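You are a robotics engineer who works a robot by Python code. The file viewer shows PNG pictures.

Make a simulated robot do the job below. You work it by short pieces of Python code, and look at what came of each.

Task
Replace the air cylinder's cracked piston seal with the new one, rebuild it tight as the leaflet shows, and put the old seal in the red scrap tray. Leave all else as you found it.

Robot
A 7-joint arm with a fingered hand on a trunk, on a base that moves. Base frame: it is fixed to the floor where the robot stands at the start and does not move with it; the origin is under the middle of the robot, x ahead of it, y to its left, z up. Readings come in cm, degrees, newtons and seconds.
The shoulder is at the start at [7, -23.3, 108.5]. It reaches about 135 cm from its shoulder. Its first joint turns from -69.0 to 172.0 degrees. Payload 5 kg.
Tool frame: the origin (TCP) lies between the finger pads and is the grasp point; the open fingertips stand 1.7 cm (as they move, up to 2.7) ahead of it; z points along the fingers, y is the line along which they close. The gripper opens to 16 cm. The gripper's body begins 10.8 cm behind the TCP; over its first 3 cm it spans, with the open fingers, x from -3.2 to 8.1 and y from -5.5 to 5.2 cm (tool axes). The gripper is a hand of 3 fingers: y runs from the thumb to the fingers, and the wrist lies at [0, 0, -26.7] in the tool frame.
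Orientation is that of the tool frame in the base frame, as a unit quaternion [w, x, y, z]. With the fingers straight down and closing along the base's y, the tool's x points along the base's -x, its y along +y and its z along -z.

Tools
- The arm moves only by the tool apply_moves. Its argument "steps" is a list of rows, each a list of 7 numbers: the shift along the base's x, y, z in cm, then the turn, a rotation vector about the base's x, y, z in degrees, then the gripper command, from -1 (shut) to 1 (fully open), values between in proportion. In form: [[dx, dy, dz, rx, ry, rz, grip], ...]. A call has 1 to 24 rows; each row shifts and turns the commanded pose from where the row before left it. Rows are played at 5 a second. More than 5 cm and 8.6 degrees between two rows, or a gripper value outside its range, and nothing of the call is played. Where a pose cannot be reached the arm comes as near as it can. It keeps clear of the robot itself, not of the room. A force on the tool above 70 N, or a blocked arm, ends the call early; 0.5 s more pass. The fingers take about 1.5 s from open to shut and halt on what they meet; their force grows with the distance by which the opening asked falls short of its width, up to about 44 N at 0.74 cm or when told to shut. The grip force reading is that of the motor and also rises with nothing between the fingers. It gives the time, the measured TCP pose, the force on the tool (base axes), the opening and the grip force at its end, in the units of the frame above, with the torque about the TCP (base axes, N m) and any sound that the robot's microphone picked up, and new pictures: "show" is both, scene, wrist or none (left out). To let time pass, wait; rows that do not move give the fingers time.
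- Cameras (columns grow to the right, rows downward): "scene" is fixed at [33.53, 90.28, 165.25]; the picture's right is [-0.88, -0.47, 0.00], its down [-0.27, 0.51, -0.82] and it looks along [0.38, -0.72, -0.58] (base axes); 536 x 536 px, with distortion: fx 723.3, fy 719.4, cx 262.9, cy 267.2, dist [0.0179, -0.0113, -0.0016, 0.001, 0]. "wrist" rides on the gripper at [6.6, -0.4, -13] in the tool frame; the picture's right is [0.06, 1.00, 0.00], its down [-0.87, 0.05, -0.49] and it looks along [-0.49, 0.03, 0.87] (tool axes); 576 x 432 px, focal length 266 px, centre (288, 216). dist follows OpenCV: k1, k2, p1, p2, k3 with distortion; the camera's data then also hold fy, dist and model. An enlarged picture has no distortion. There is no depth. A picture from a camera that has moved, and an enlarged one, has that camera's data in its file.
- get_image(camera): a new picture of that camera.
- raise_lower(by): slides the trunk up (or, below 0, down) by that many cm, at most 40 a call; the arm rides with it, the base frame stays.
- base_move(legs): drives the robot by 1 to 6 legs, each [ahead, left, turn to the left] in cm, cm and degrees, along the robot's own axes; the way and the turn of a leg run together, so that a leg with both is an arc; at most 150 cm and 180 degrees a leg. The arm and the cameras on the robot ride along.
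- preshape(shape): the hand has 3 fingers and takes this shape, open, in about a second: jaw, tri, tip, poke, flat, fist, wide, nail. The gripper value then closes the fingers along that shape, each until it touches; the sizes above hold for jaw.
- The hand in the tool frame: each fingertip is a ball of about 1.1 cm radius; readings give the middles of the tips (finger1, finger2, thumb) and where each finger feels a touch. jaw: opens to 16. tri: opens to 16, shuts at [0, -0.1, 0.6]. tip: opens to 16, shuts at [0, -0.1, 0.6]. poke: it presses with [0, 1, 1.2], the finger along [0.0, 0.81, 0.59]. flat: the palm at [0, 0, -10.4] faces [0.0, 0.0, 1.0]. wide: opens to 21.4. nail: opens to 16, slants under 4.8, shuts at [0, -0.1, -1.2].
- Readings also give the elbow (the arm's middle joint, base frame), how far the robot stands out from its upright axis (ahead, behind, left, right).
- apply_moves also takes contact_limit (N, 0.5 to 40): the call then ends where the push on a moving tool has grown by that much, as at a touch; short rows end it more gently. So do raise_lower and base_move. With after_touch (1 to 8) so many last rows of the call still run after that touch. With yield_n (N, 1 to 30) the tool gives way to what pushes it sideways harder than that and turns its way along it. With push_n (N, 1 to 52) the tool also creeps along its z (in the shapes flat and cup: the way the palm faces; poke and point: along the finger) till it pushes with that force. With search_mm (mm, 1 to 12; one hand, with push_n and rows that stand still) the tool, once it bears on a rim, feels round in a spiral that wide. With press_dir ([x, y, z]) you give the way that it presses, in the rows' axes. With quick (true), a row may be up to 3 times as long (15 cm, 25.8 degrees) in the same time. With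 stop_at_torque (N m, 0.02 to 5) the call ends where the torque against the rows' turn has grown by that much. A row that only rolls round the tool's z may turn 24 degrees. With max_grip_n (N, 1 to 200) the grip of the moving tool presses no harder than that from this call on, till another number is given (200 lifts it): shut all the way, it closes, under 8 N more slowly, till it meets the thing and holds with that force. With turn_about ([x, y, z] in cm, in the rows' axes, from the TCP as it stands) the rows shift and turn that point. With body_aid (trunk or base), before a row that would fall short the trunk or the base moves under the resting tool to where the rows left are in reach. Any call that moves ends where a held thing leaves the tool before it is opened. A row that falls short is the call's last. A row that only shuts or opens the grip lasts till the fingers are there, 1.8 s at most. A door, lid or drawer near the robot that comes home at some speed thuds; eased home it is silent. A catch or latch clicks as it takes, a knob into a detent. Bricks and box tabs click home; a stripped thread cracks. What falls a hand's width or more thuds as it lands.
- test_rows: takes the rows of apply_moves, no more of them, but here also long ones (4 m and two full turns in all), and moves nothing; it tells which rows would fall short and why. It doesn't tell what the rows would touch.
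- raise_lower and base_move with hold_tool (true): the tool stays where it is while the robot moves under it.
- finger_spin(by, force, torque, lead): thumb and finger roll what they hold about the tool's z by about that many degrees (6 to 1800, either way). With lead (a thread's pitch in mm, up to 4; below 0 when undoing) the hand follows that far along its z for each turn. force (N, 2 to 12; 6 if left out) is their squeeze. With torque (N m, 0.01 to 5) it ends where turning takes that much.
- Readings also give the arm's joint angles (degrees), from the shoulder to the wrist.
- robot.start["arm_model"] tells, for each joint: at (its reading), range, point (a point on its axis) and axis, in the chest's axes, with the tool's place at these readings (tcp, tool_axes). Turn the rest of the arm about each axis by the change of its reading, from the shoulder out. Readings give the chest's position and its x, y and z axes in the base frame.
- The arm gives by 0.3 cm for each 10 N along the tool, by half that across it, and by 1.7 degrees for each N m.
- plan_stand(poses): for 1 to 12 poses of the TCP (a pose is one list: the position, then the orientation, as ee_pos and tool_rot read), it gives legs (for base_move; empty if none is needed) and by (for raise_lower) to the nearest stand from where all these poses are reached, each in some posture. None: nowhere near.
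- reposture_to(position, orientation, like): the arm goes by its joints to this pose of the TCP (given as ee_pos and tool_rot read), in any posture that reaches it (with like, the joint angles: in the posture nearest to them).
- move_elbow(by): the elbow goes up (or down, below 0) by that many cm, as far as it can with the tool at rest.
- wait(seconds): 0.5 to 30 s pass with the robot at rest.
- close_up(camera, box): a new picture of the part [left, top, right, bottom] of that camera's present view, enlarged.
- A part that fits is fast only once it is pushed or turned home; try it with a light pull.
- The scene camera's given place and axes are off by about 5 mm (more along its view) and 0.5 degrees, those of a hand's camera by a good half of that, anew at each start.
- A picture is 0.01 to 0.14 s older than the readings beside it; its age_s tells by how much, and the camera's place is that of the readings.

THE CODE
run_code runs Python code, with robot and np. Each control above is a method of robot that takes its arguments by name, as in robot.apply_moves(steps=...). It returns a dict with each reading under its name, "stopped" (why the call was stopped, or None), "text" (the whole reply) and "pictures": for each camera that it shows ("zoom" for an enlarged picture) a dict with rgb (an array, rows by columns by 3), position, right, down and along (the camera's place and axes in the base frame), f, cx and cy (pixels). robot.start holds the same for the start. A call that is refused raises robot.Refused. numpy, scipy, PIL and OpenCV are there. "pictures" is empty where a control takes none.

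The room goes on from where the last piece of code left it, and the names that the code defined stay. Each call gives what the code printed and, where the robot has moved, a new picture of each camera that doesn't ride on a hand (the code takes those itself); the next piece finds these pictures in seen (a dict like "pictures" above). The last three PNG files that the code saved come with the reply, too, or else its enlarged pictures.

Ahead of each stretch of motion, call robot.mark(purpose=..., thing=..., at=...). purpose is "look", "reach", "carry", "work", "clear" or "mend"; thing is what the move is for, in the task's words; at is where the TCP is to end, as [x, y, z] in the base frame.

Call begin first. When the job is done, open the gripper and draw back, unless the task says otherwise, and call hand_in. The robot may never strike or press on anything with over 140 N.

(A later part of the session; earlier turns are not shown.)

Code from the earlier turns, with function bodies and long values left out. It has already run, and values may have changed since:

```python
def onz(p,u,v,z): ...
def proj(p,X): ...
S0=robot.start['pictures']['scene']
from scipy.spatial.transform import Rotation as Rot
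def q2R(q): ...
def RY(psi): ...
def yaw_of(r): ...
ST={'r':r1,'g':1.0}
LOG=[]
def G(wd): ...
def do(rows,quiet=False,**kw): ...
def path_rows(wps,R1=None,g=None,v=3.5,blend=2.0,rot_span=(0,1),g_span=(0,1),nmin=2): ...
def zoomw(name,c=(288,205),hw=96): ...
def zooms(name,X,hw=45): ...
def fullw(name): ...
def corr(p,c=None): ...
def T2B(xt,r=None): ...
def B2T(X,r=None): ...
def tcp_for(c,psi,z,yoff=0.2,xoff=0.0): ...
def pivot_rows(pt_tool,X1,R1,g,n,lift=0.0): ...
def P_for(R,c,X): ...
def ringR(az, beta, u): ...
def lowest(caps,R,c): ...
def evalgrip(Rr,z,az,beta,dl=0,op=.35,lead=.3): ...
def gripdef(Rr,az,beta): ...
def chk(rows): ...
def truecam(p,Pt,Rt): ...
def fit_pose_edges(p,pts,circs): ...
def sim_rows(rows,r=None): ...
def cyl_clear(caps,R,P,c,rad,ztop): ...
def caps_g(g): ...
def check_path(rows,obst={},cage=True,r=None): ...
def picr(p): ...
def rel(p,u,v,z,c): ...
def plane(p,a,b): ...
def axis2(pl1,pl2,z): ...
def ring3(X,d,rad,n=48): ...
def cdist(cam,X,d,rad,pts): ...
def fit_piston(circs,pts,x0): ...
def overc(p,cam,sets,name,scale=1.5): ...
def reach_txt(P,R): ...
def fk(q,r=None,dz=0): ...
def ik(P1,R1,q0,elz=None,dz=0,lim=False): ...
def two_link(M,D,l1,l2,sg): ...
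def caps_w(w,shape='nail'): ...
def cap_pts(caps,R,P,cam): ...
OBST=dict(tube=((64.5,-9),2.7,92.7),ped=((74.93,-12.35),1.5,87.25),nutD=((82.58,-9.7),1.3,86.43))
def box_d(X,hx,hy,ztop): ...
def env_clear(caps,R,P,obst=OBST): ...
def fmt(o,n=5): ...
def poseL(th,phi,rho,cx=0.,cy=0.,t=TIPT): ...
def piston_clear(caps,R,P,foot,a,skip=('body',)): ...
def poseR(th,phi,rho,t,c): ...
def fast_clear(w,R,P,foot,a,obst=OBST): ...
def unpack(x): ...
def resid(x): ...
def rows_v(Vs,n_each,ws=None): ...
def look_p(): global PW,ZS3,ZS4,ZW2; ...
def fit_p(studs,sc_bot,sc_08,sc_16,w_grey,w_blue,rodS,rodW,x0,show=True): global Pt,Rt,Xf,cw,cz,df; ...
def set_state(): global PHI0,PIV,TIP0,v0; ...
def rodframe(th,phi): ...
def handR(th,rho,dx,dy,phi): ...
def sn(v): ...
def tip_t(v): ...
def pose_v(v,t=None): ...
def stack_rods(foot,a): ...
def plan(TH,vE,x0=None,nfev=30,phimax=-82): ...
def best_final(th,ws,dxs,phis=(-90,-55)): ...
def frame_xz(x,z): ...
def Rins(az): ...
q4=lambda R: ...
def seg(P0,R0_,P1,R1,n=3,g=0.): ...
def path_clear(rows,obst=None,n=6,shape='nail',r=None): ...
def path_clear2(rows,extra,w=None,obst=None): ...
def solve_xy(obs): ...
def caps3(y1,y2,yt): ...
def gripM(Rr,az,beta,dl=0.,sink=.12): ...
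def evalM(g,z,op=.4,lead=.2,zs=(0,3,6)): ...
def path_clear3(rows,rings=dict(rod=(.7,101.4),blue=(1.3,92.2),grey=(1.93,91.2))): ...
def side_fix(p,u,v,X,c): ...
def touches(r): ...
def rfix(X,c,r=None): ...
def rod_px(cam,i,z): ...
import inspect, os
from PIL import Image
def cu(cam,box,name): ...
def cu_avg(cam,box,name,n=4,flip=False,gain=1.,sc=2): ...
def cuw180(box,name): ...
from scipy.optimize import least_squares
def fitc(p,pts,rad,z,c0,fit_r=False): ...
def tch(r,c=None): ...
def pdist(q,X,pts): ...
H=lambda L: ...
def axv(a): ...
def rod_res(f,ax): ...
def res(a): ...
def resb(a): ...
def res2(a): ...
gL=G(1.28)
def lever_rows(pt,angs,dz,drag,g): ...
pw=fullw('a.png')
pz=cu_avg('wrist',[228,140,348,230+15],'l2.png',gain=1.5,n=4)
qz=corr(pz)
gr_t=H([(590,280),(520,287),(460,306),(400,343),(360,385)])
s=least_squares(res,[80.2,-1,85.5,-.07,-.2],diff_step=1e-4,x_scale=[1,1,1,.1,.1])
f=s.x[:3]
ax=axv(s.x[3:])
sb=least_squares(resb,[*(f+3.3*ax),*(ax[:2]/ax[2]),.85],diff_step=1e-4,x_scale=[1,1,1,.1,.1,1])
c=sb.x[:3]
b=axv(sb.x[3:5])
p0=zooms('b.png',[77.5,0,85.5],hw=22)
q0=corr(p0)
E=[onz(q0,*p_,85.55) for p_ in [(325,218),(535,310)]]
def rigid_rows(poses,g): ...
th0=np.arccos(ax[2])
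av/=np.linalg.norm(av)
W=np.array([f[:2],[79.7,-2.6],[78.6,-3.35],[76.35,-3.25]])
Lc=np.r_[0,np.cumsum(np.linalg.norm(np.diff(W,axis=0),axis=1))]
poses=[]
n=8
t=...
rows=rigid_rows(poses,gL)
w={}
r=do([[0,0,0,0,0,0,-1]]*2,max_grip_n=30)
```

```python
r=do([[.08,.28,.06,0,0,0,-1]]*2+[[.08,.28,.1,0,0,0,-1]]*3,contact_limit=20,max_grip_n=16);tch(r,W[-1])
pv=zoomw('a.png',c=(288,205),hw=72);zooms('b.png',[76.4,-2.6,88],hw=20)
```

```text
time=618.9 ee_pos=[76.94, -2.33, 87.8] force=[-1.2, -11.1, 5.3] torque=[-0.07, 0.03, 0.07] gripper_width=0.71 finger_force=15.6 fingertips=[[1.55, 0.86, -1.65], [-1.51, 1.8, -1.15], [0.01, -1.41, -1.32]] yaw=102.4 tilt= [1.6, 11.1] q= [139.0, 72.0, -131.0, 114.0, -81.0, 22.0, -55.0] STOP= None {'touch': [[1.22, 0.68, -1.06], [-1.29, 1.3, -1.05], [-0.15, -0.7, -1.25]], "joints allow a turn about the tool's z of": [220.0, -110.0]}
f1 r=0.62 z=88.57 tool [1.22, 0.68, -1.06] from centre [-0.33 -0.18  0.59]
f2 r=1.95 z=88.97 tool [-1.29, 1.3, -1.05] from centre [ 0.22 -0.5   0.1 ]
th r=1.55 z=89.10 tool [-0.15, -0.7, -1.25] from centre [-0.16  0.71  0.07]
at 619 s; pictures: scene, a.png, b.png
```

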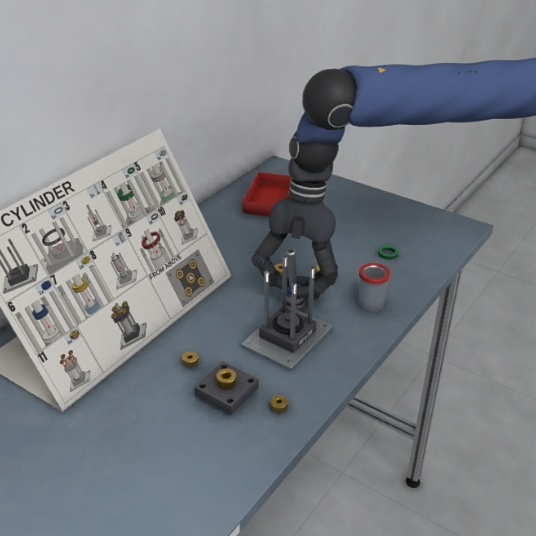

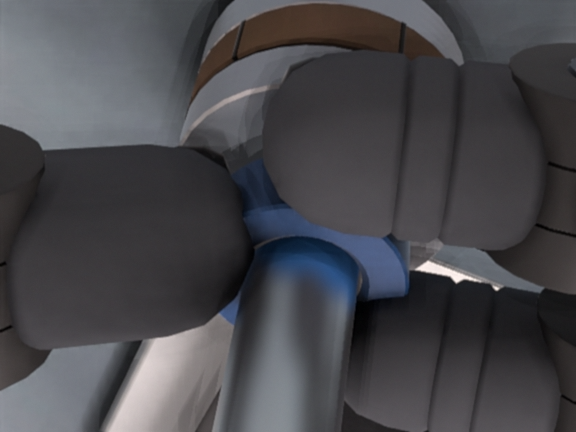

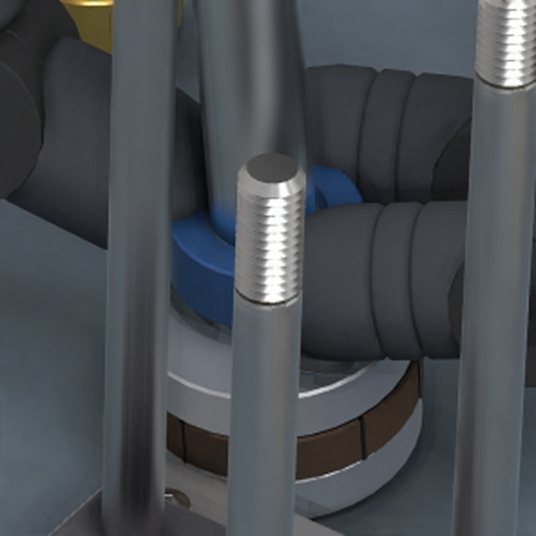

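```python
r=do([[.05,.22,.1,0,0,0,-1]]*3,contact_limit=12);tch(r,W[-1])
pv=zoomw('a.png',c=(288,205),hw=72);zooms('b.png',[76.4,-2.2,88],hw=20)
```

```text
time=620.0 ee_pos=[77.19, -1.78, 88.18] force=[-1.9, -15.5, 7.1] torque=[-0.31, 0.05, 0.03] gripper_width=0.63 finger_force=16.1 fingertips=[[1.45, 0.78, -1.74], [-1.42, 1.89, -1.12], [0.01, -1.41, -1.32]] yaw=102.5 tilt= [1.5, 10.9] q= [139.0, 71.0, -130.0, 114.0, -81.0, 22.0, -54.0] STOP= None {'touch': [[1.19, 0.6, -1.11], [-1.17, 1.2, -0.83], [-0.19, -0.84, -1.04]], "joints allow a turn about the tool's z of": [220.0, -120.0], 'heard': 'pop'}
f1 r=0.49 z=89.02 tool [1.19, 0.6, -1.11] from centre [-0.26 -0.18  0.63]
f2 r=2.26 z=89.12 tool [-1.17, 1.2, -0.83] from centre [ 0.25 -0.69  0.29]
th r=2.28 z=89.29 tool [-0.19, -0.84, -1.04] from centre [-0.2   0.57  0.28]
at 620 s; pictures: scene, a.png, b.png
```

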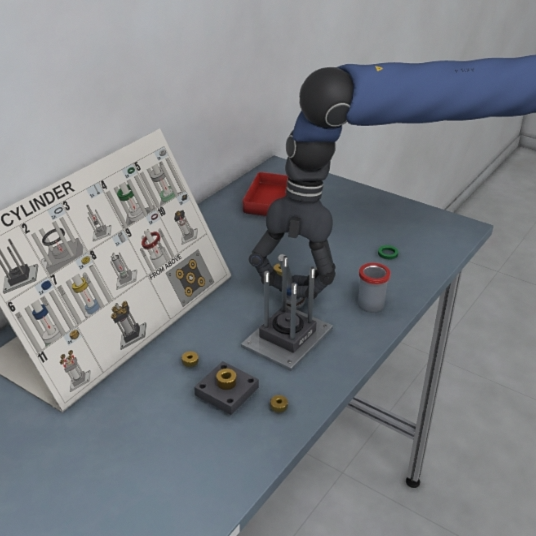

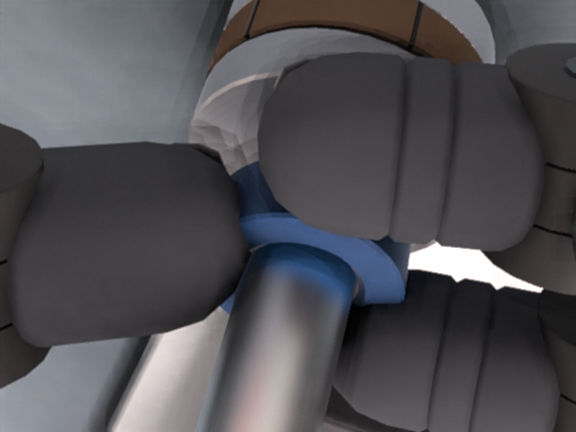

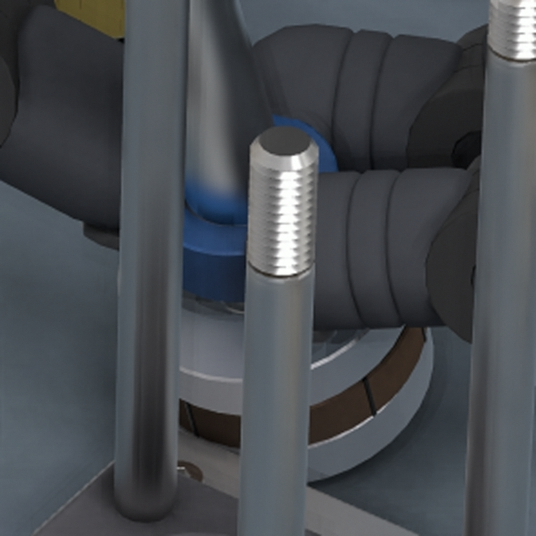

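```python
cB=T2B([-.3,.35,-.85]);print(cB.round(2))
robot.mark(purpose='mend',thing='piston',at=[76.7,-3.0,87.9])
d=np.array([76.5,-2.95,89.0])-cB;d[:2]+=[-.03,-.2];print(d.round(2))
r=do([[*(d*a),0,0,0,g] for a,g in zip([.2,.22,.22,.2,.16,0],[-1,-1,-1,G(1.2),G(1.9),G(2.7)])],max_grip_n=3);tch(r,np.array([76.5,-2.95]))
pv=zoomw('a.png',c=(288,205),hw=72);zooms('b.png',[76.4,-2.8,88],hw=20)
```

```text
[76.76 -1.73 89.04]
[-0.29 -1.42 -0.04]
time=622.2 ee_pos=[77.07, -2.68, 87.9] force=[-1.7, 0.2, 0.5] torque=[0.0, -0.02, 0.01] gripper_width=2.89 finger_force=0.0 fingertips=[[1.54, 2.38, -1.13], [-1.6, 2.5, -1.21], [0.02, -2.58, -1.4]] yaw=102.3 tilt= [1.7, 11.5] q= [140.0, 72.0, -132.0, 114.0, -81.0, 22.0, -55.0] STOP= None {'touch': [None, [-0.97, 1.7, -1.21], None], "joints allow a turn about the tool's z of": [220.0, -110.0]}
f2 r=1.46 z=89.14 tool [-0.97, 1.7, -1.21] from centre [ 0.63 -0.8   0.  ]
at 622 s; pictures: scene, a.png, b.png
```

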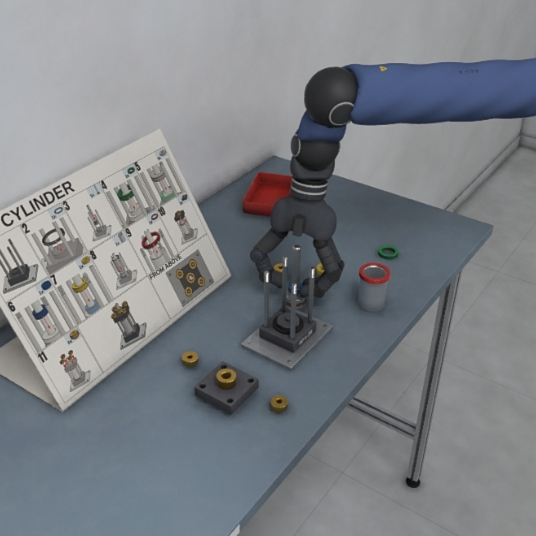

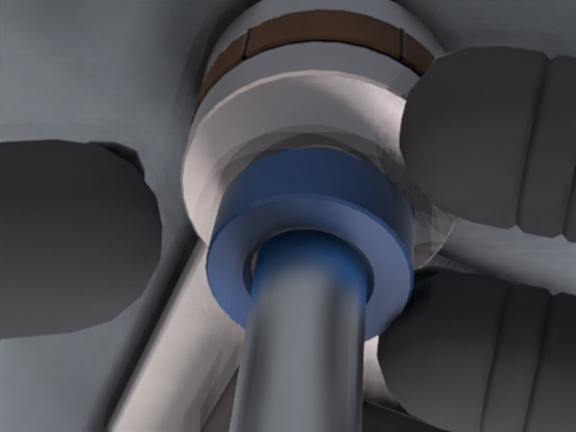

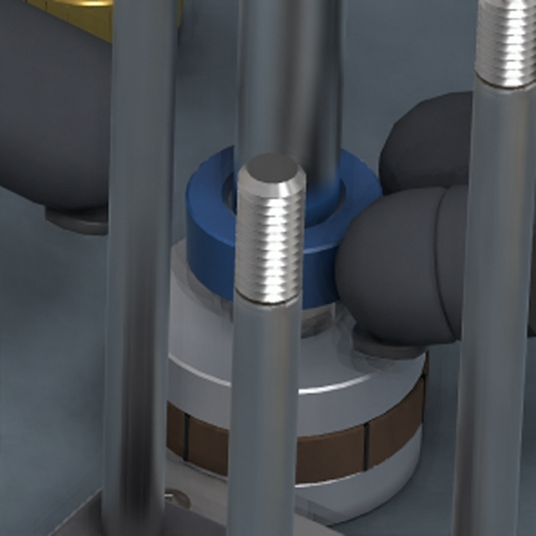

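```python
pw=fullw('a.png');pz=cu_avg('wrist',[236,140,356,240],'l2.png',gain=1.4,n=4);pz['r']=ST['r']
Image.open('a.png').resize((1152,864),Image.LANCZOS).save('a.png')
c=proj(S0,[76.4,-2.8,88.2])[0];ps=cu_avg('scene',[int(c[0]-15),int(c[1]-15),int(c[0]+15),int(c[1]+15)],'l1.png',gain=1.5,n=8)
```

```text
at 622 s; pictures: l2.png, a.png, l1.png
```

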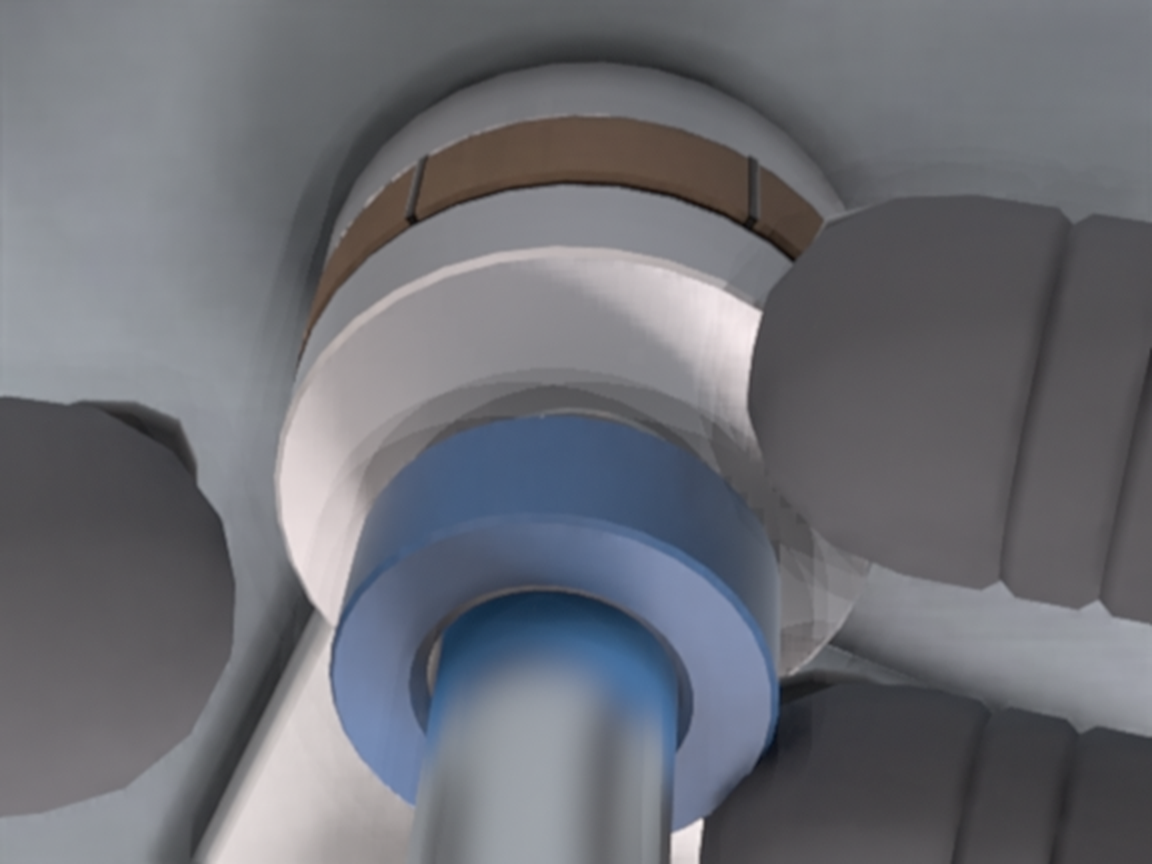

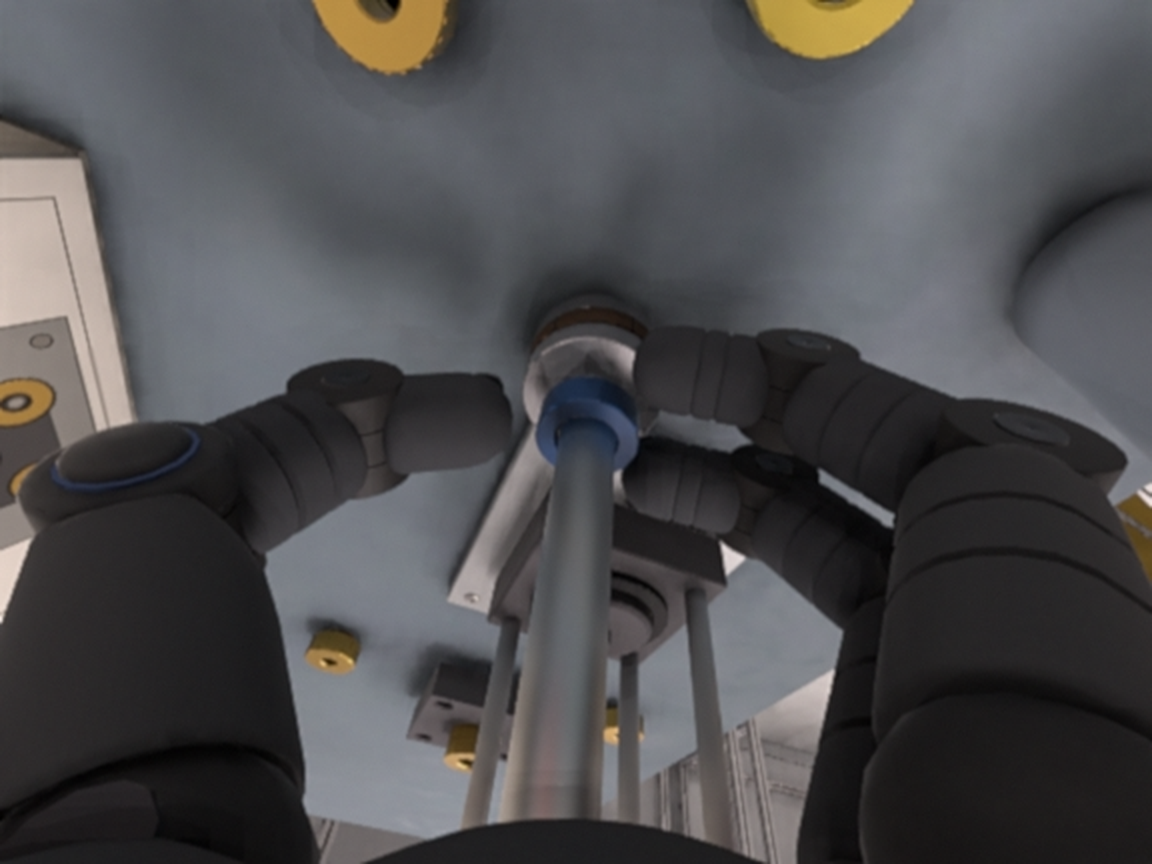

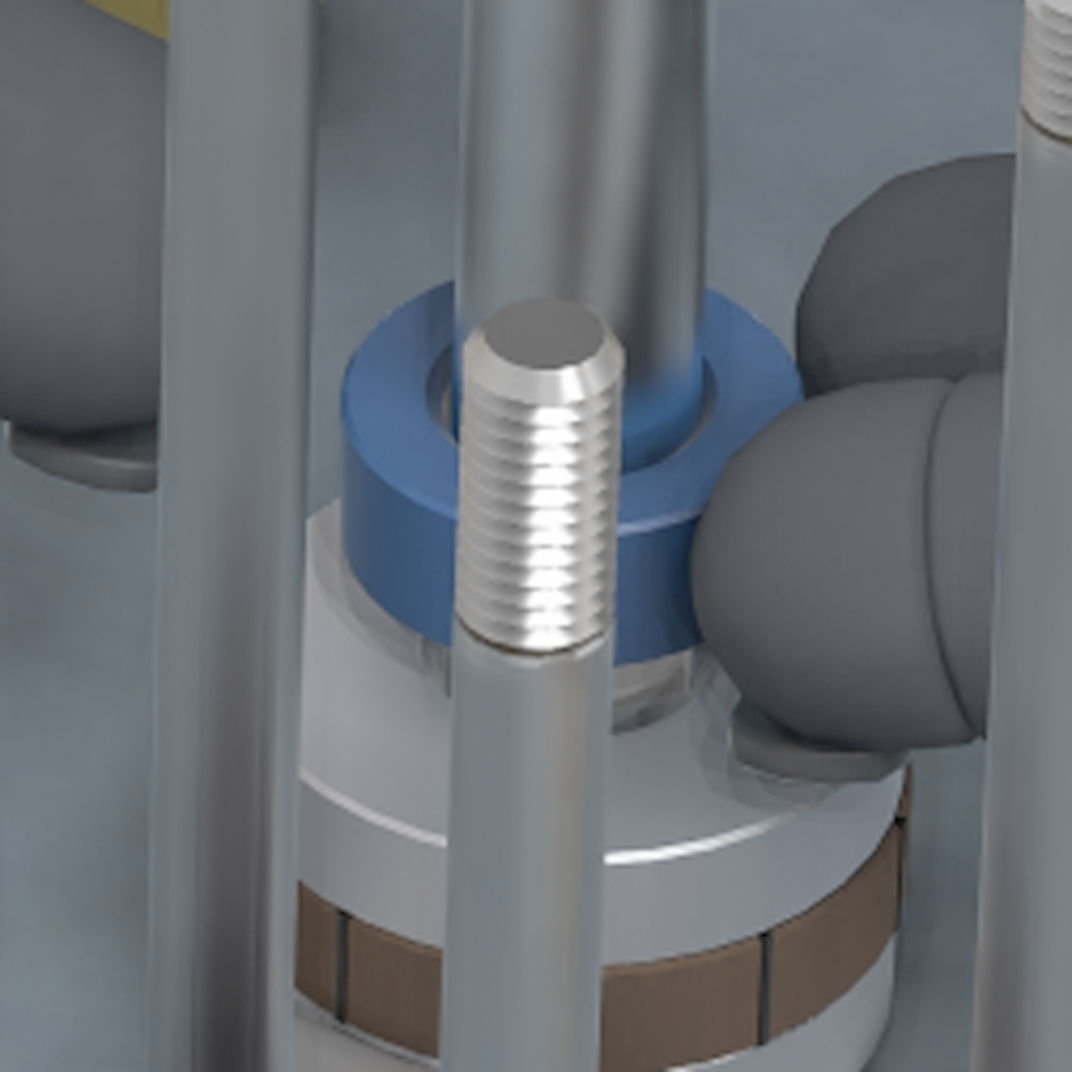

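```python
qw=corr(pw);qz=corr(pz)
fl_b=H([(595,62),(520,70),(450,96),(390,140),(345,200),(680,74),(750,107),(820,175)])
fl_t=H([(585,115),(510,124),(440,148),(380,192),(330,255),(670,124),(745,153),(810,207)])
gr_t=H([(560,246),(480,257),(400,288),(330,340),(288,410),(275,490),(300,585),(650,256),(730,290),(868,570),(820,650)])
rodL=H([(555,475),(532,640),(508,800)]);rodR=H([(612,475),(607,640),(601,800)])
s=least_squares(res,[76.4,-2.9,85.1,0,.01],diff_step=1e-4,x_scale=[1,1,1,.1,.1]);f=s.x[:3];ax=axv(s.x[3:]);print('foot',f.round(2),ax.round(3),np.degrees(np.arccos(ax[2])).round(1),s.fun.round(1))
off=np.array(ST['r']['ee_pos'])-np.array(picr(dict(pz,r=ST['r']))['ee_pos']);print('reading - picture pose',off.round(2))
SP=(f+1.0*ax)[:2];RV3=RY(102)
tgt=tcp_for(SP,102,87.5);print(tgt.round(2))
robot.mark(purpose='reach',thing='blue ring',at=[float(x) for x in tgt])
if np.degrees(np.arccos(ax[2]))<5:
    rows=pivot_rows([0,.2,-1.25],[*SP,88.75],RV3,G(2.9),3)
    r=do(rows);tch(r)
    pv=zoomw('a.png',c=(288,205),hw=60);Image.open('a.png').resize((1152,864),Image.LANCZOS).save('a.png');zooms('b.png',[*SP,88],hw=16)
```

```text
foot [76.29 -2.57 84.35] [-0.004  0.042  0.999] 2.4 [ 0.7  1.   1.   0.6  1.4  0.4  0.3  0.2  0.3  0.1  0.2  0.4  0.4  1.2
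  1.7  1.3  0.5 -0.9 -0.3 -2.  -0.2 -0.1]
reading - picture pose [0.19 0.19 0.17]
[76.48 -2.49 87.5 ]
time=623.3 ee_pos=[76.39, -2.54, 87.32] force=[-0.6, 0.0, -0.4] torque=[0.01, 0.01, 0.02] gripper_width=2.87 finger_force=0.1 fingertips=[[1.5, 2.55, -1.23], [-1.6, 2.5, -1.21], [0.02, -2.59, -1.29]] yaw=102.3 tilt= [-0.1, -0.3] q= [140.0, 65.0, -134.0, 116.0, -84.0, 18.0, -50.0] STOP= None {"joints allow a turn about the tool's z of": [220.0, -120.0]}
at 623 s; pictures: scene, a.png, b.png
```

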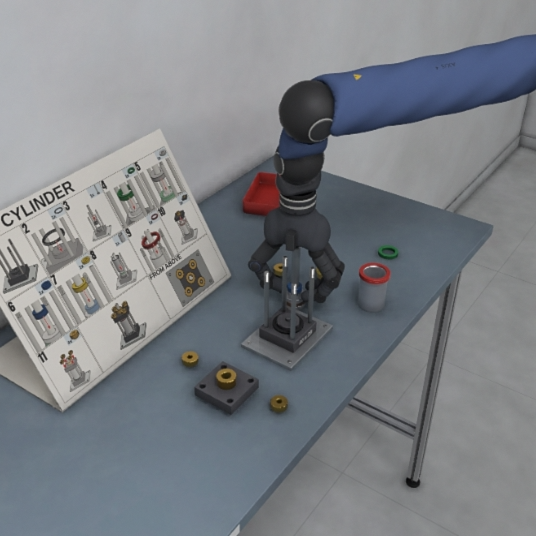

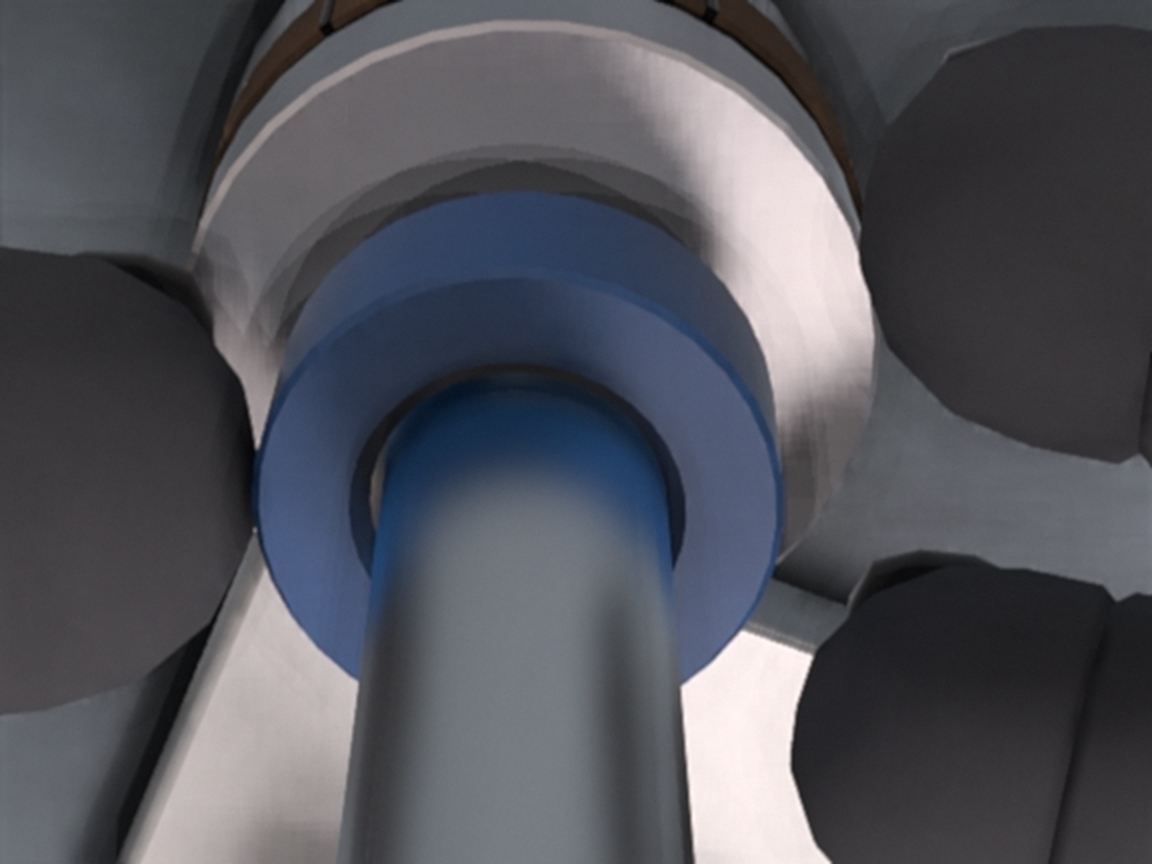

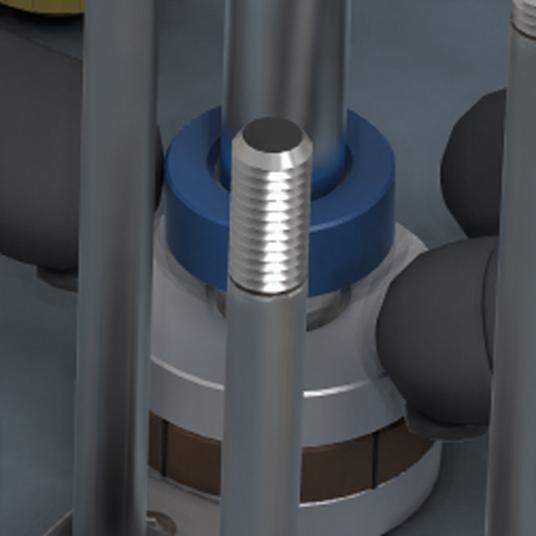

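```python
pv['r']=picr(pv)
bl_t=H([(253,490),(784,505),(520,272),(340,332),(700,337),(300,625),(735,635),(358,680),(682,685)])
cb,e=fitc(pv,bl_t,1.3,89.3,SP,True);ct=B2T([*cb[:2],89.3],pv['r']);print(cb.round(2),ct.round(2))
gr_t=H([(535,19),(420,37),(310,92),(220,188),(650,37),(760,100),(845,205),(875,350),(850,470),(790,552)])
cg,e=fitc(pv,gr_t,1.925,87.43,SP,True);gt=B2T([*cg[:2],87.43],pv['r']);print(cg.round(2),gt.round(2),e.round(2))
m=(ct[:2]+gt[:2])/2;d=RV3.apply([m[0],m[1]-.2,0]);d[2]=.18;print(d.round(2))
SP=cg[:2].copy()
robot.mark(purpose='reach',thing='blue ring',at=[float(x) for x in np.array(ST['r']['ee_pos'])+d])
r=do([[*(d*.6),0,0,0,G(2.6)],[*(d*.4),0,0,0,G(2.3)],[0,0,0,0,0,0,G(1.2)],[0,0,0,0,0,0,G(1.2)],[0,0,0,0,0,0,G(1.2)]],max_grip_n=4.5);tch(r)
pv=zoomw('a.png',c=(288,205),hw=60)
if r['finger_force']>3 and all(r.get('touch') or [0]):
    robot.mark(purpose='carry',thing='blue ring',at=[float(x) for x in np.array(ST['r']['ee_pos'])+[0,0,1]])
    r=do([[0,0,.4,0,0,0,G(1.2)],[0,0,.6,0,0,0,G(1.2)]]);tch(r)
pv=zoomw('c.png',c=(288,205),hw=60);zooms('b.png',[*SP,88.5],hw=22)
```

```text
[76.53 -2.99  1.27] [ 0.23 -0.2  -1.89]
[76.47 -2.93  1.91] [ 0.16 -0.16 -0.02] [ 0.01 -0.   -0.01  0.    0.02 -0.   -0.01 -0.02  0.01  0.01]
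[ 0.41 -0.11  0.18]
time=625.0 ee_pos=[76.74, -2.64, 87.59] force=[0.0, 0.4, 0.5] torque=[0.0, 0.04, 0.01] gripper_width=1.7 finger_force=3.5 fingertips=[[1.44, 1.93, -1.2], [-1.54, 1.84, -1.13], [-0.02, -2.1, -1.38]] yaw=102.3 tilt= [-0.1, -0.2] q= [139.0, 64.0, -134.0, 116.0, -84.0, 18.0, -50.0] STOP= None {'mean force': [-0.63, -0.09, -0.18], 'touch': [[1.0, 1.08, -1.13], [-0.87, 1.06, -1.19], [-0.17, -1.04, -1.44]], "joints allow a turn about the tool's z of": [220.0, -120.0]}
f1 r=1.07 z=88.73 tool [1.0, 1.08, -1.13] from centre [-0.44 -0.85  0.07]
f2 r=1.32 z=88.78 tool [-0.87, 1.06, -1.19] from centre [ 0.67 -0.78 -0.06]
th r=1.43 z=89.03 tool [-0.17, -1.04, -1.44] from centre [-0.15  1.06 -0.06]
time=625.7 ee_pos=[76.89, -2.78, 88.69] force=[0.0, 0.1, -0.3] torque=[-0.01, 0.0, -0.04] gripper_width=1.64 finger_force=4.2 fingertips=[[1.38, 1.85, -1.22], [-1.54, 1.84, -1.13], [-0.02, -2.1, -1.38]] yaw=102.3 tilt= [-0.1, -0.2] q= [141.0, 64.0, -135.0, 116.0, -84.0, 19.0, -50.0] STOP= None {'touch': [[1.02, 1.1, -1.21], [-0.88, 1.13, -1.16], [-0.11, -1.05, -1.44]], "joints allow a turn about the tool's z of": [220.0, -120.0]}
f1 r=1.16 z=89.91 tool [1.02, 1.1, -1.21] from centre [-0.36 -0.75  0.01]
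f2 r=1.16 z=89.85 tool [-0.88, 1.13, -1.16] from centre [ 0.66 -0.71 -0.03]
th r=1.51 z=90.13 tool [-0.11, -1.05, -1.44] from centre [-0.09  1.05 -0.06]
at 626 s; pictures: scene, a.png, c.png, b.png
```

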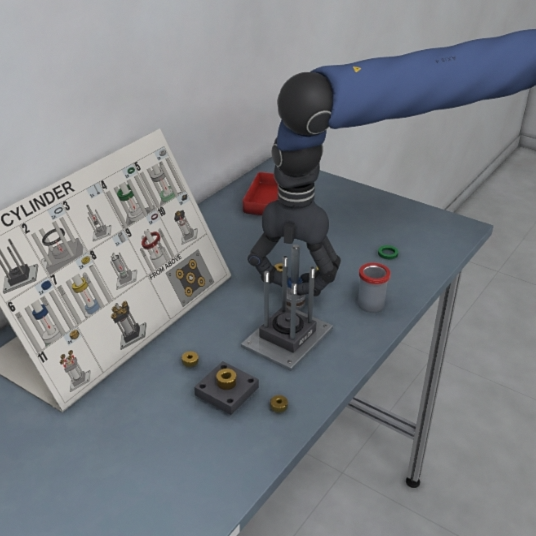

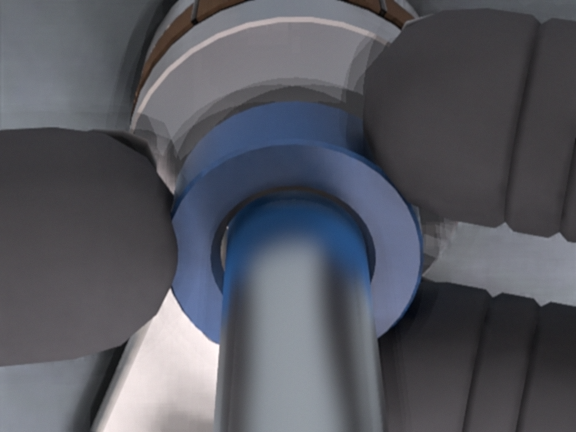

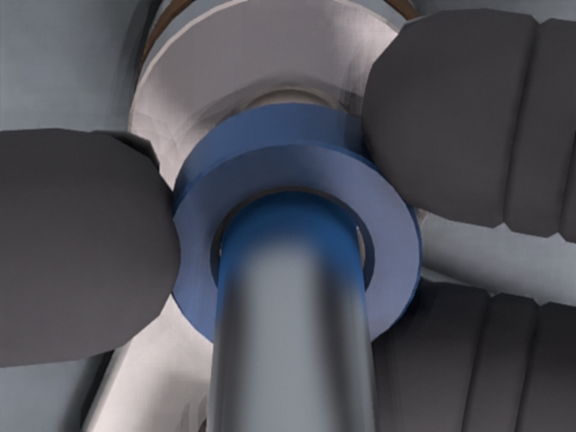

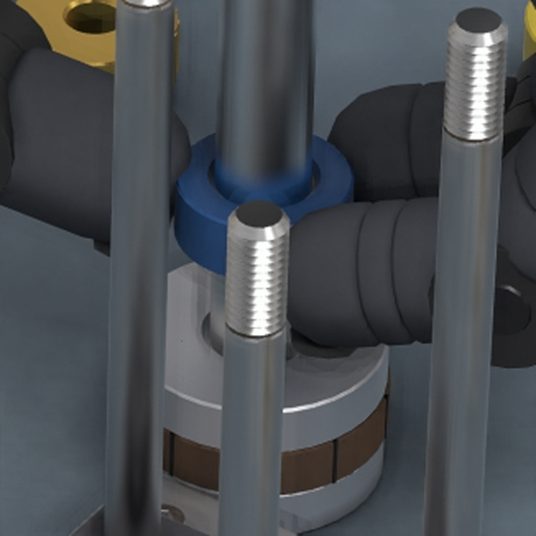

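```python
TW=np.array([74.94,-12.35]);P0=np.array(ST['r']['ee_pos']);gb=G(1.2)
Pt=tcp_for(TW,112,88.6)
robot.mark(purpose='carry',thing='blue ring',at=[float(Pt[0]),float(Pt[1]),87.15])
wps=[[P0[0]-.04,P0[1],100.2],[Pt[0],Pt[1]+1.5,100.2],Pt]
rows=path_rows(wps,RY(112),gb,v=2.1,blend=[2.0,4.5],rot_span=(.4,.85))
OB2=dict(OBST);OB2['ped']=((74.93,-12.35),1.5,87.25);w={}
for P,R,g in sim_rows(rows):
    o=env_clear(caps_w(1.6),R,P,OB2)
    if np.linalg.norm(P[:2]-P0[:2])>.25: o['rod']=cyl_clear(caps_w(1.6),R,P,SP,.7,97.6)
    for k,x in o.items():
        if x[0]<w.get(k,(9,))[0]: w[k]=x
print(len(rows),fmt(w,6))
if min(v[0] for v in w.values())>.35 and chk(rows):
    r=do(rows);tch(r,T2B([0,.2,0])[:2])
    pv=zoomw('a.png',c=(288,190),hw=72);Image.open('a.png').resize((1152,864),Image.LANCZOS).save('a.png');zooms('b.png',[*TW,88],hw=25)
```

```text
19 ped:f2n=1.43 rod:f2n=1.53 tube:f2p=2.83 D:box=2.99 nutD:tm=3.41 plate:f2n=3.47
would fall short: row 9, 10, 11, 12 (row 9: joint 3, 5 at its end (1 is at the shoulder); short by 2.1 cm and 1.0 degrees; another posture of the arm reaches the last pose; with body_aid the robot looks for a place from which the rows are in reach)
fingertips at the last pose, as now bent (base frame): [[73.9, -14.2, 89.8], [72.8, -11.5, 89.8], [77.0, -11.4, 90.0]]
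at 626 s; pictures: scene
```

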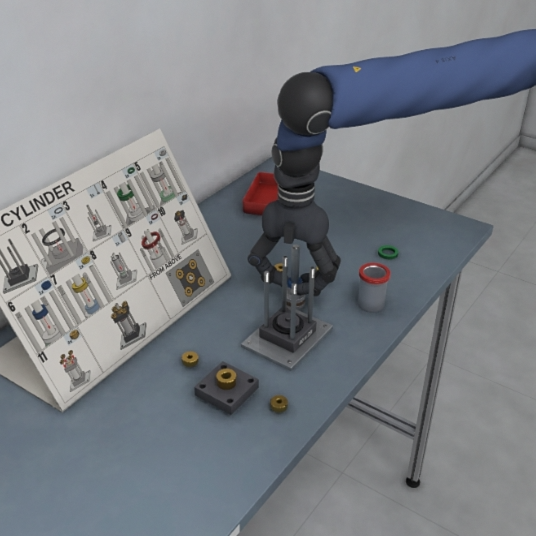

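```python
am=robot.start['arm_model'];print([(j['range']) for j in (am['joints'] if isinstance(am,dict) and 'joints' in am else am)] if True else '')
last=None
for r in LOG:
    R=q2R(r['tool_rot']);tz=R.apply([0,0,1])
    if tz[2]<-.95 and r['ee_pos'][1]<1:
        k=(round(r['ee_pos'][0]/3),round(r['ee_pos'][1]/3),round(r['ee_pos'][2]/4))
        if k!=last: print(r['time'],np.round(r['ee_pos']).tolist(),round(yaw_of(r)),np.round(r['joint angles']).tolist(),np.round(r['elbow']).tolist(),r['trunk travel left (down, up)'])
        last=k
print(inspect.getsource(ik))
```

```text
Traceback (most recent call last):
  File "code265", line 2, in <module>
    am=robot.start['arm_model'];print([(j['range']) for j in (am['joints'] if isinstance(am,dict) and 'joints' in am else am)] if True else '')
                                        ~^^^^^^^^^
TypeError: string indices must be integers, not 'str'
at 626 s; pictures: none, as the robot has not moved
```

```python
print(str(am)[:1200])
last=None
for r in LOG:
    R=q2R(r['tool_rot']);tz=R.apply([0,0,1])
    if tz[2]<-.95 and r['ee_pos'][1]<1 and r['time']<570:
        k=(round(r['ee_pos'][0]/3),round(r['ee_pos'][1]/3),round(r['ee_pos'][2]/4))
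        if k!=last: print(r['time'],np.round(r['ee_pos']).tolist(),round(yaw_of(r)),np.round(r['joint angles']).tolist(),np.round(r['elbow']).tolist(),r['trunk travel left (down, up)'])
        last=k
print(ST['r']['elbow'])
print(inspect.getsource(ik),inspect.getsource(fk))
```

```text
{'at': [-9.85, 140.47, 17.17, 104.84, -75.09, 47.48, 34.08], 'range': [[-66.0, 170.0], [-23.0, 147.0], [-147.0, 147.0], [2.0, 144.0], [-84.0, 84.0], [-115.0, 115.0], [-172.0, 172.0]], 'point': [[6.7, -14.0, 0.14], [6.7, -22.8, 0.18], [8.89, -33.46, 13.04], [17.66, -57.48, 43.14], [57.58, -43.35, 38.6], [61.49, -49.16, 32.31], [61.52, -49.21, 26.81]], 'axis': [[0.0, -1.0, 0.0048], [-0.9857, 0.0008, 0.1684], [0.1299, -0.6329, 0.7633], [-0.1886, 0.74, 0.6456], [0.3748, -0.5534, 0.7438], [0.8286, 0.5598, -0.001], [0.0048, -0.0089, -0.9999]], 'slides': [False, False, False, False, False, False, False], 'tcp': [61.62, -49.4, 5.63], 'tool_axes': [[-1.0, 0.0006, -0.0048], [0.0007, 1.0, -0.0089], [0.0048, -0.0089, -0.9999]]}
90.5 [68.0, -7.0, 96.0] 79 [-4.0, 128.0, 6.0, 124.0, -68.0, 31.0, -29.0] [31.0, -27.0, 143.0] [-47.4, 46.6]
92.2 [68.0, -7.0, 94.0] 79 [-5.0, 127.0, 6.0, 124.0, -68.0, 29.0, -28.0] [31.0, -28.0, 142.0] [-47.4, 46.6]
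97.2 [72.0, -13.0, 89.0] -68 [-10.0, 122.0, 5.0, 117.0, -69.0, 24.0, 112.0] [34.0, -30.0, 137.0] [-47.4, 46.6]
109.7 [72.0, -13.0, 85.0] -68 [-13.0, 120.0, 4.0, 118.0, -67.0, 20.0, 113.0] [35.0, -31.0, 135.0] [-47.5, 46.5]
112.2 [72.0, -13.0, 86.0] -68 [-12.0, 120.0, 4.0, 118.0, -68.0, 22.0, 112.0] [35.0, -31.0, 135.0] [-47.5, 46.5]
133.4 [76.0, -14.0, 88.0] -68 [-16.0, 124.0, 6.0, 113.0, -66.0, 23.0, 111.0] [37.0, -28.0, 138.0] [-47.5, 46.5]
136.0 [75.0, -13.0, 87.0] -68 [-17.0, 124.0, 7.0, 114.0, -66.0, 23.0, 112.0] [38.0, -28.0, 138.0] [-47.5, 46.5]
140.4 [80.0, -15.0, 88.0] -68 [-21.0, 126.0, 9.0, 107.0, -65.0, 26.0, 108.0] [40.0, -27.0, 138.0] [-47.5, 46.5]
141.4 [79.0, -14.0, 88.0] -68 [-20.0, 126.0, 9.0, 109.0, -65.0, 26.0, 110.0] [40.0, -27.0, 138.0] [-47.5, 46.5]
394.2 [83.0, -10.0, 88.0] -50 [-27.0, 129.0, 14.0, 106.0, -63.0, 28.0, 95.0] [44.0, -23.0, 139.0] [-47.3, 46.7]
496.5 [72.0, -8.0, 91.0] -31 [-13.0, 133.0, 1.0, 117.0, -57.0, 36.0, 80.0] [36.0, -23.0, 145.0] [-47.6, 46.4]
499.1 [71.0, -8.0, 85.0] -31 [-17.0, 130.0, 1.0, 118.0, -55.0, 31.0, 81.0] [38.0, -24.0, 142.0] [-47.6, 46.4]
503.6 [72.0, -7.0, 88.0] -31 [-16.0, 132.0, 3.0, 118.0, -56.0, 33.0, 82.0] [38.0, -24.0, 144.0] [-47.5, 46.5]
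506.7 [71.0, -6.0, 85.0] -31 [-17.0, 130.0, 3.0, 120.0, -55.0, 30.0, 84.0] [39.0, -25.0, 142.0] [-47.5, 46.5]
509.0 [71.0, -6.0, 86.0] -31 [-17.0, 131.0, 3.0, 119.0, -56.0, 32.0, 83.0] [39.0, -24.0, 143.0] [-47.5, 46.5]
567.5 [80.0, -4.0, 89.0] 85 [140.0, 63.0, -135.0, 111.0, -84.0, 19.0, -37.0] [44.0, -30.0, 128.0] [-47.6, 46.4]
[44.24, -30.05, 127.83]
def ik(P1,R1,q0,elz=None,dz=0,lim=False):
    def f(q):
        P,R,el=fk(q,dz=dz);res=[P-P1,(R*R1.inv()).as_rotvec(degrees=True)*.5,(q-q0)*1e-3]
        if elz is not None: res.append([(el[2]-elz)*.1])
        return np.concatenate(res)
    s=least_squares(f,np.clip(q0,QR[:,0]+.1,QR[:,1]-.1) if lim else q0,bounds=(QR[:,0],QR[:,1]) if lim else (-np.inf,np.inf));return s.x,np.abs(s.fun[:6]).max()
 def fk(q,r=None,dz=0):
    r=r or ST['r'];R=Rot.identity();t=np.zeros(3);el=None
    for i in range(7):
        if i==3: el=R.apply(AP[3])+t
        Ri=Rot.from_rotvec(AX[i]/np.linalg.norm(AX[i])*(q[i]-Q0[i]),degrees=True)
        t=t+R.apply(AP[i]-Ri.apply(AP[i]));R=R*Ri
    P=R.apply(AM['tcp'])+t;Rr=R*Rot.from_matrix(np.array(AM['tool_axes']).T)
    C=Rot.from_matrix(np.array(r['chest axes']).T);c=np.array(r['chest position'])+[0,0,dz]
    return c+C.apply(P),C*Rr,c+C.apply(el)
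at 626 s; pictures: none, as the robot has not moved
```

```python
qn=np.array(ST['r']['joint angles'])
def feas(P,R,dz,q0=qn):
    q,e=ik(np.array(P,float),R,q0,dz=dz,lim=True);return q,e
tests=[('rod low',[76.7,-2.8,87.2],102),('rod top',[76.7,-2.8,100.2],102),('over tower',[75,-11,100.2],112),('tower',[75,-12.3,87],112),('tray',[97,-35,88],100),('green',[67.4,-26.2,84.85],100)]
for dz in (0,4,8,12):
    print('trunk',dz)
    for nm,P,ps_ in tests:
        q,e=feas(P,RY(ps_),dz);print('  ',nm,np.round(q).tolist(),round(e,2),'elbow z',round(fk(q,dz=dz)[2][2]))
for top in (99.3,98.8):
  for ps_ in (102,):
    rows=path_rows([[P0[0]-.04,P0[1],top],[Pt[0],Pt[1]+3,top],Pt],RY(ps_),gb,v=2.1,blend=[1.2,4.5]);print(top,chk(rows))
```

```text
trunk 0
   rod low [140.0, 65.0, -135.0, 116.0, -83.0, 18.0, -51.0] 0.0 elbow z 127
   rod top [156.0, 57.0, -145.0, 112.0, -84.0, 30.0, -54.0] 0.0 elbow z 137
   over tower [158.0, 63.0, -147.0, 110.0, -84.0, 25.0, -69.0] 3.47 elbow z 132
   tower [150.0, 70.0, -147.0, 112.0, -84.0, 16.0, -71.0] 0.89 elbow z 125
   tray [125.0, 53.0, -147.0, 53.0, -81.0, 33.0, -100.0] 0.0 elbow z 126
   green [146.0, 80.0, -147.0, 102.0, -84.0, 9.0, -74.0] 9.59 elbow z 116
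trunk 4
   rod low [137.0, 66.0, -136.0, 116.0, -80.0, 15.0, -50.0] 0.0 elbow z 129
   rod top [152.0, 60.0, -142.0, 113.0, -84.0, 26.0, -53.0] 0.0 elbow z 138
   over tower [156.0, 65.0, -147.0, 111.0, -84.0, 23.0, -69.0] 2.58 elbow z 134
   tower [147.0, 73.0, -146.0, 113.0, -84.0, 13.0, -71.0] 0.0 elbow z 126
   tray [123.0, 54.0, -147.0, 55.0, -77.0, 32.0, -97.0] 0.0 elbow z 129
   green [144.0, 82.0, -147.0, 103.0, -84.0, 7.0, -75.0] 7.82 elbow z 118
trunk 8
   rod low [133.0, 66.0, -137.0, 116.0, -77.0, 12.0, -49.0] 0.0 elbow z 132
   rod top [146.0, 62.0, -139.0, 115.0, -84.0, 22.0, -52.0] 0.0 elbow z 138
   over tower [153.0, 67.0, -147.0, 112.0, -84.0, 20.0, -69.0] 1.64 elbow z 136
   tower [139.0, 75.0, -141.0, 113.0, -83.0, 9.0, -71.0] 0.0 elbow z 127
   tray [121.0, 55.0, -147.0, 56.0, -73.0, 31.0, -95.0] 0.0 elbow z 131
   green [142.0, 84.0, -147.0, 104.0, -84.0, 4.0, -75.0] 5.98 elbow z 121
trunk 12
   rod low [130.0, 66.0, -138.0, 116.0, -74.0, 9.0, -49.0] 0.0 elbow z 134
   rod top [140.0, 65.0, -135.0, 115.0, -84.0, 18.0, -51.0] 0.0 elbow z 139
   over tower [151.0, 69.0, -147.0, 113.0, -84.0, 17.0, -70.0] 0.7 elbow z 138
   tower [136.0, 75.0, -142.0, 113.0, -79.0, 7.0, -71.0] 0.0 elbow z 130
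   tray [118.0, 55.0, -147.0, 57.0, -70.0, 31.0, -93.0] 0.0 elbow z 133
   green [141.0, 87.0, -147.0, 105.0, -84.0, 2.0, -76.0] 4.11 elbow z 122
would fall short: row 8, 9, 10, 11 (row 8: joint 3, 5 at its end (1 is at the shoulder); short by 1.1 cm and 0.0 degrees; another posture of the arm reaches the last pose; with body_aid the robot looks for a place from which the rows are in reach)
fingertips at the last pose, as now bent (base frame): [[73.6, -14.0, 89.8], [73.0, -11.1, 89.7], [77.1, -11.7, 90.0]]
99.3 False
would fall short: row 8, 9, 10, 11 (row 8: joint 3, 5 at its end (1 is at the shoulder); short by 0.9 cm and 0.0 degrees; another posture of the arm reaches the last pose; with body_aid the robot looks for a place from which the rows are in reach)
fingertips at the last pose, as now bent (base frame): [[73.6, -14.0, 89.7], [73.0, -11.1, 89.7], [77.1, -11.8, 89.9]]
98.8 False
at 626 s; pictures: scene
```

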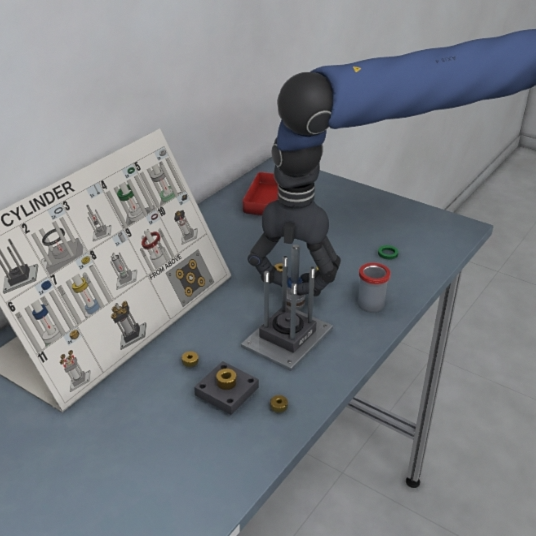

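```python
import inspect
r=ST['r']
print(r['text'])
ps=robot.get_image(camera='scene')['pictures']['scene']
from PIL import Image
Image.fromarray(ps['rgb']).resize((1072,1072),Image.LANCZOS).save('s.png')
pw=robot.get_image(camera='wrist')['pictures']['wrist']
Image.fromarray(pw['rgb']).resize((1152,864),Image.LANCZOS).save('w.png')
```

```text
time: 625.7
ee_pos: [76.89, -2.78, 88.69]
tool_rot: [0.002, 0.779, -0.627, 0.0]
force: [0.0, 0.1, -0.3]
torque: [-0.01, 0.0, -0.04]
gripper_width: 1.64
finger_force: 4.2
shape: nail
fingertips: [[1.38, 1.85, -1.22], [-1.54, 1.84, -1.13], [-0.02, -2.1, -1.38]]
touch: [[1.02, 1.1, -1.21], [-0.88, 1.13, -1.16], [-0.11, -1.05, -1.44]]
joint angles: [140.9, 64.1, -134.7, 115.7, -84.4, 18.8, -50.5]
elbow: [44.24, -30.05, 127.83]
joints allow a turn about the tool's z of: [220.0, -120.0]
trunk travel left (down, up): [-47.3, 46.7]
robot x, y, heading: [8.53, 38.27, 7.8]
stands out: [70.9, 28.0, 28.0, 83.2]
chest position: [9.05, 37.77, 108.37]
chest axes: [[0.991, 0.1337, -0.0031], [-0.1337, 0.991, 0.0054], [0.0038, -0.0049, 1.0]]
at 626 s; pictures: s.png, w.png
```

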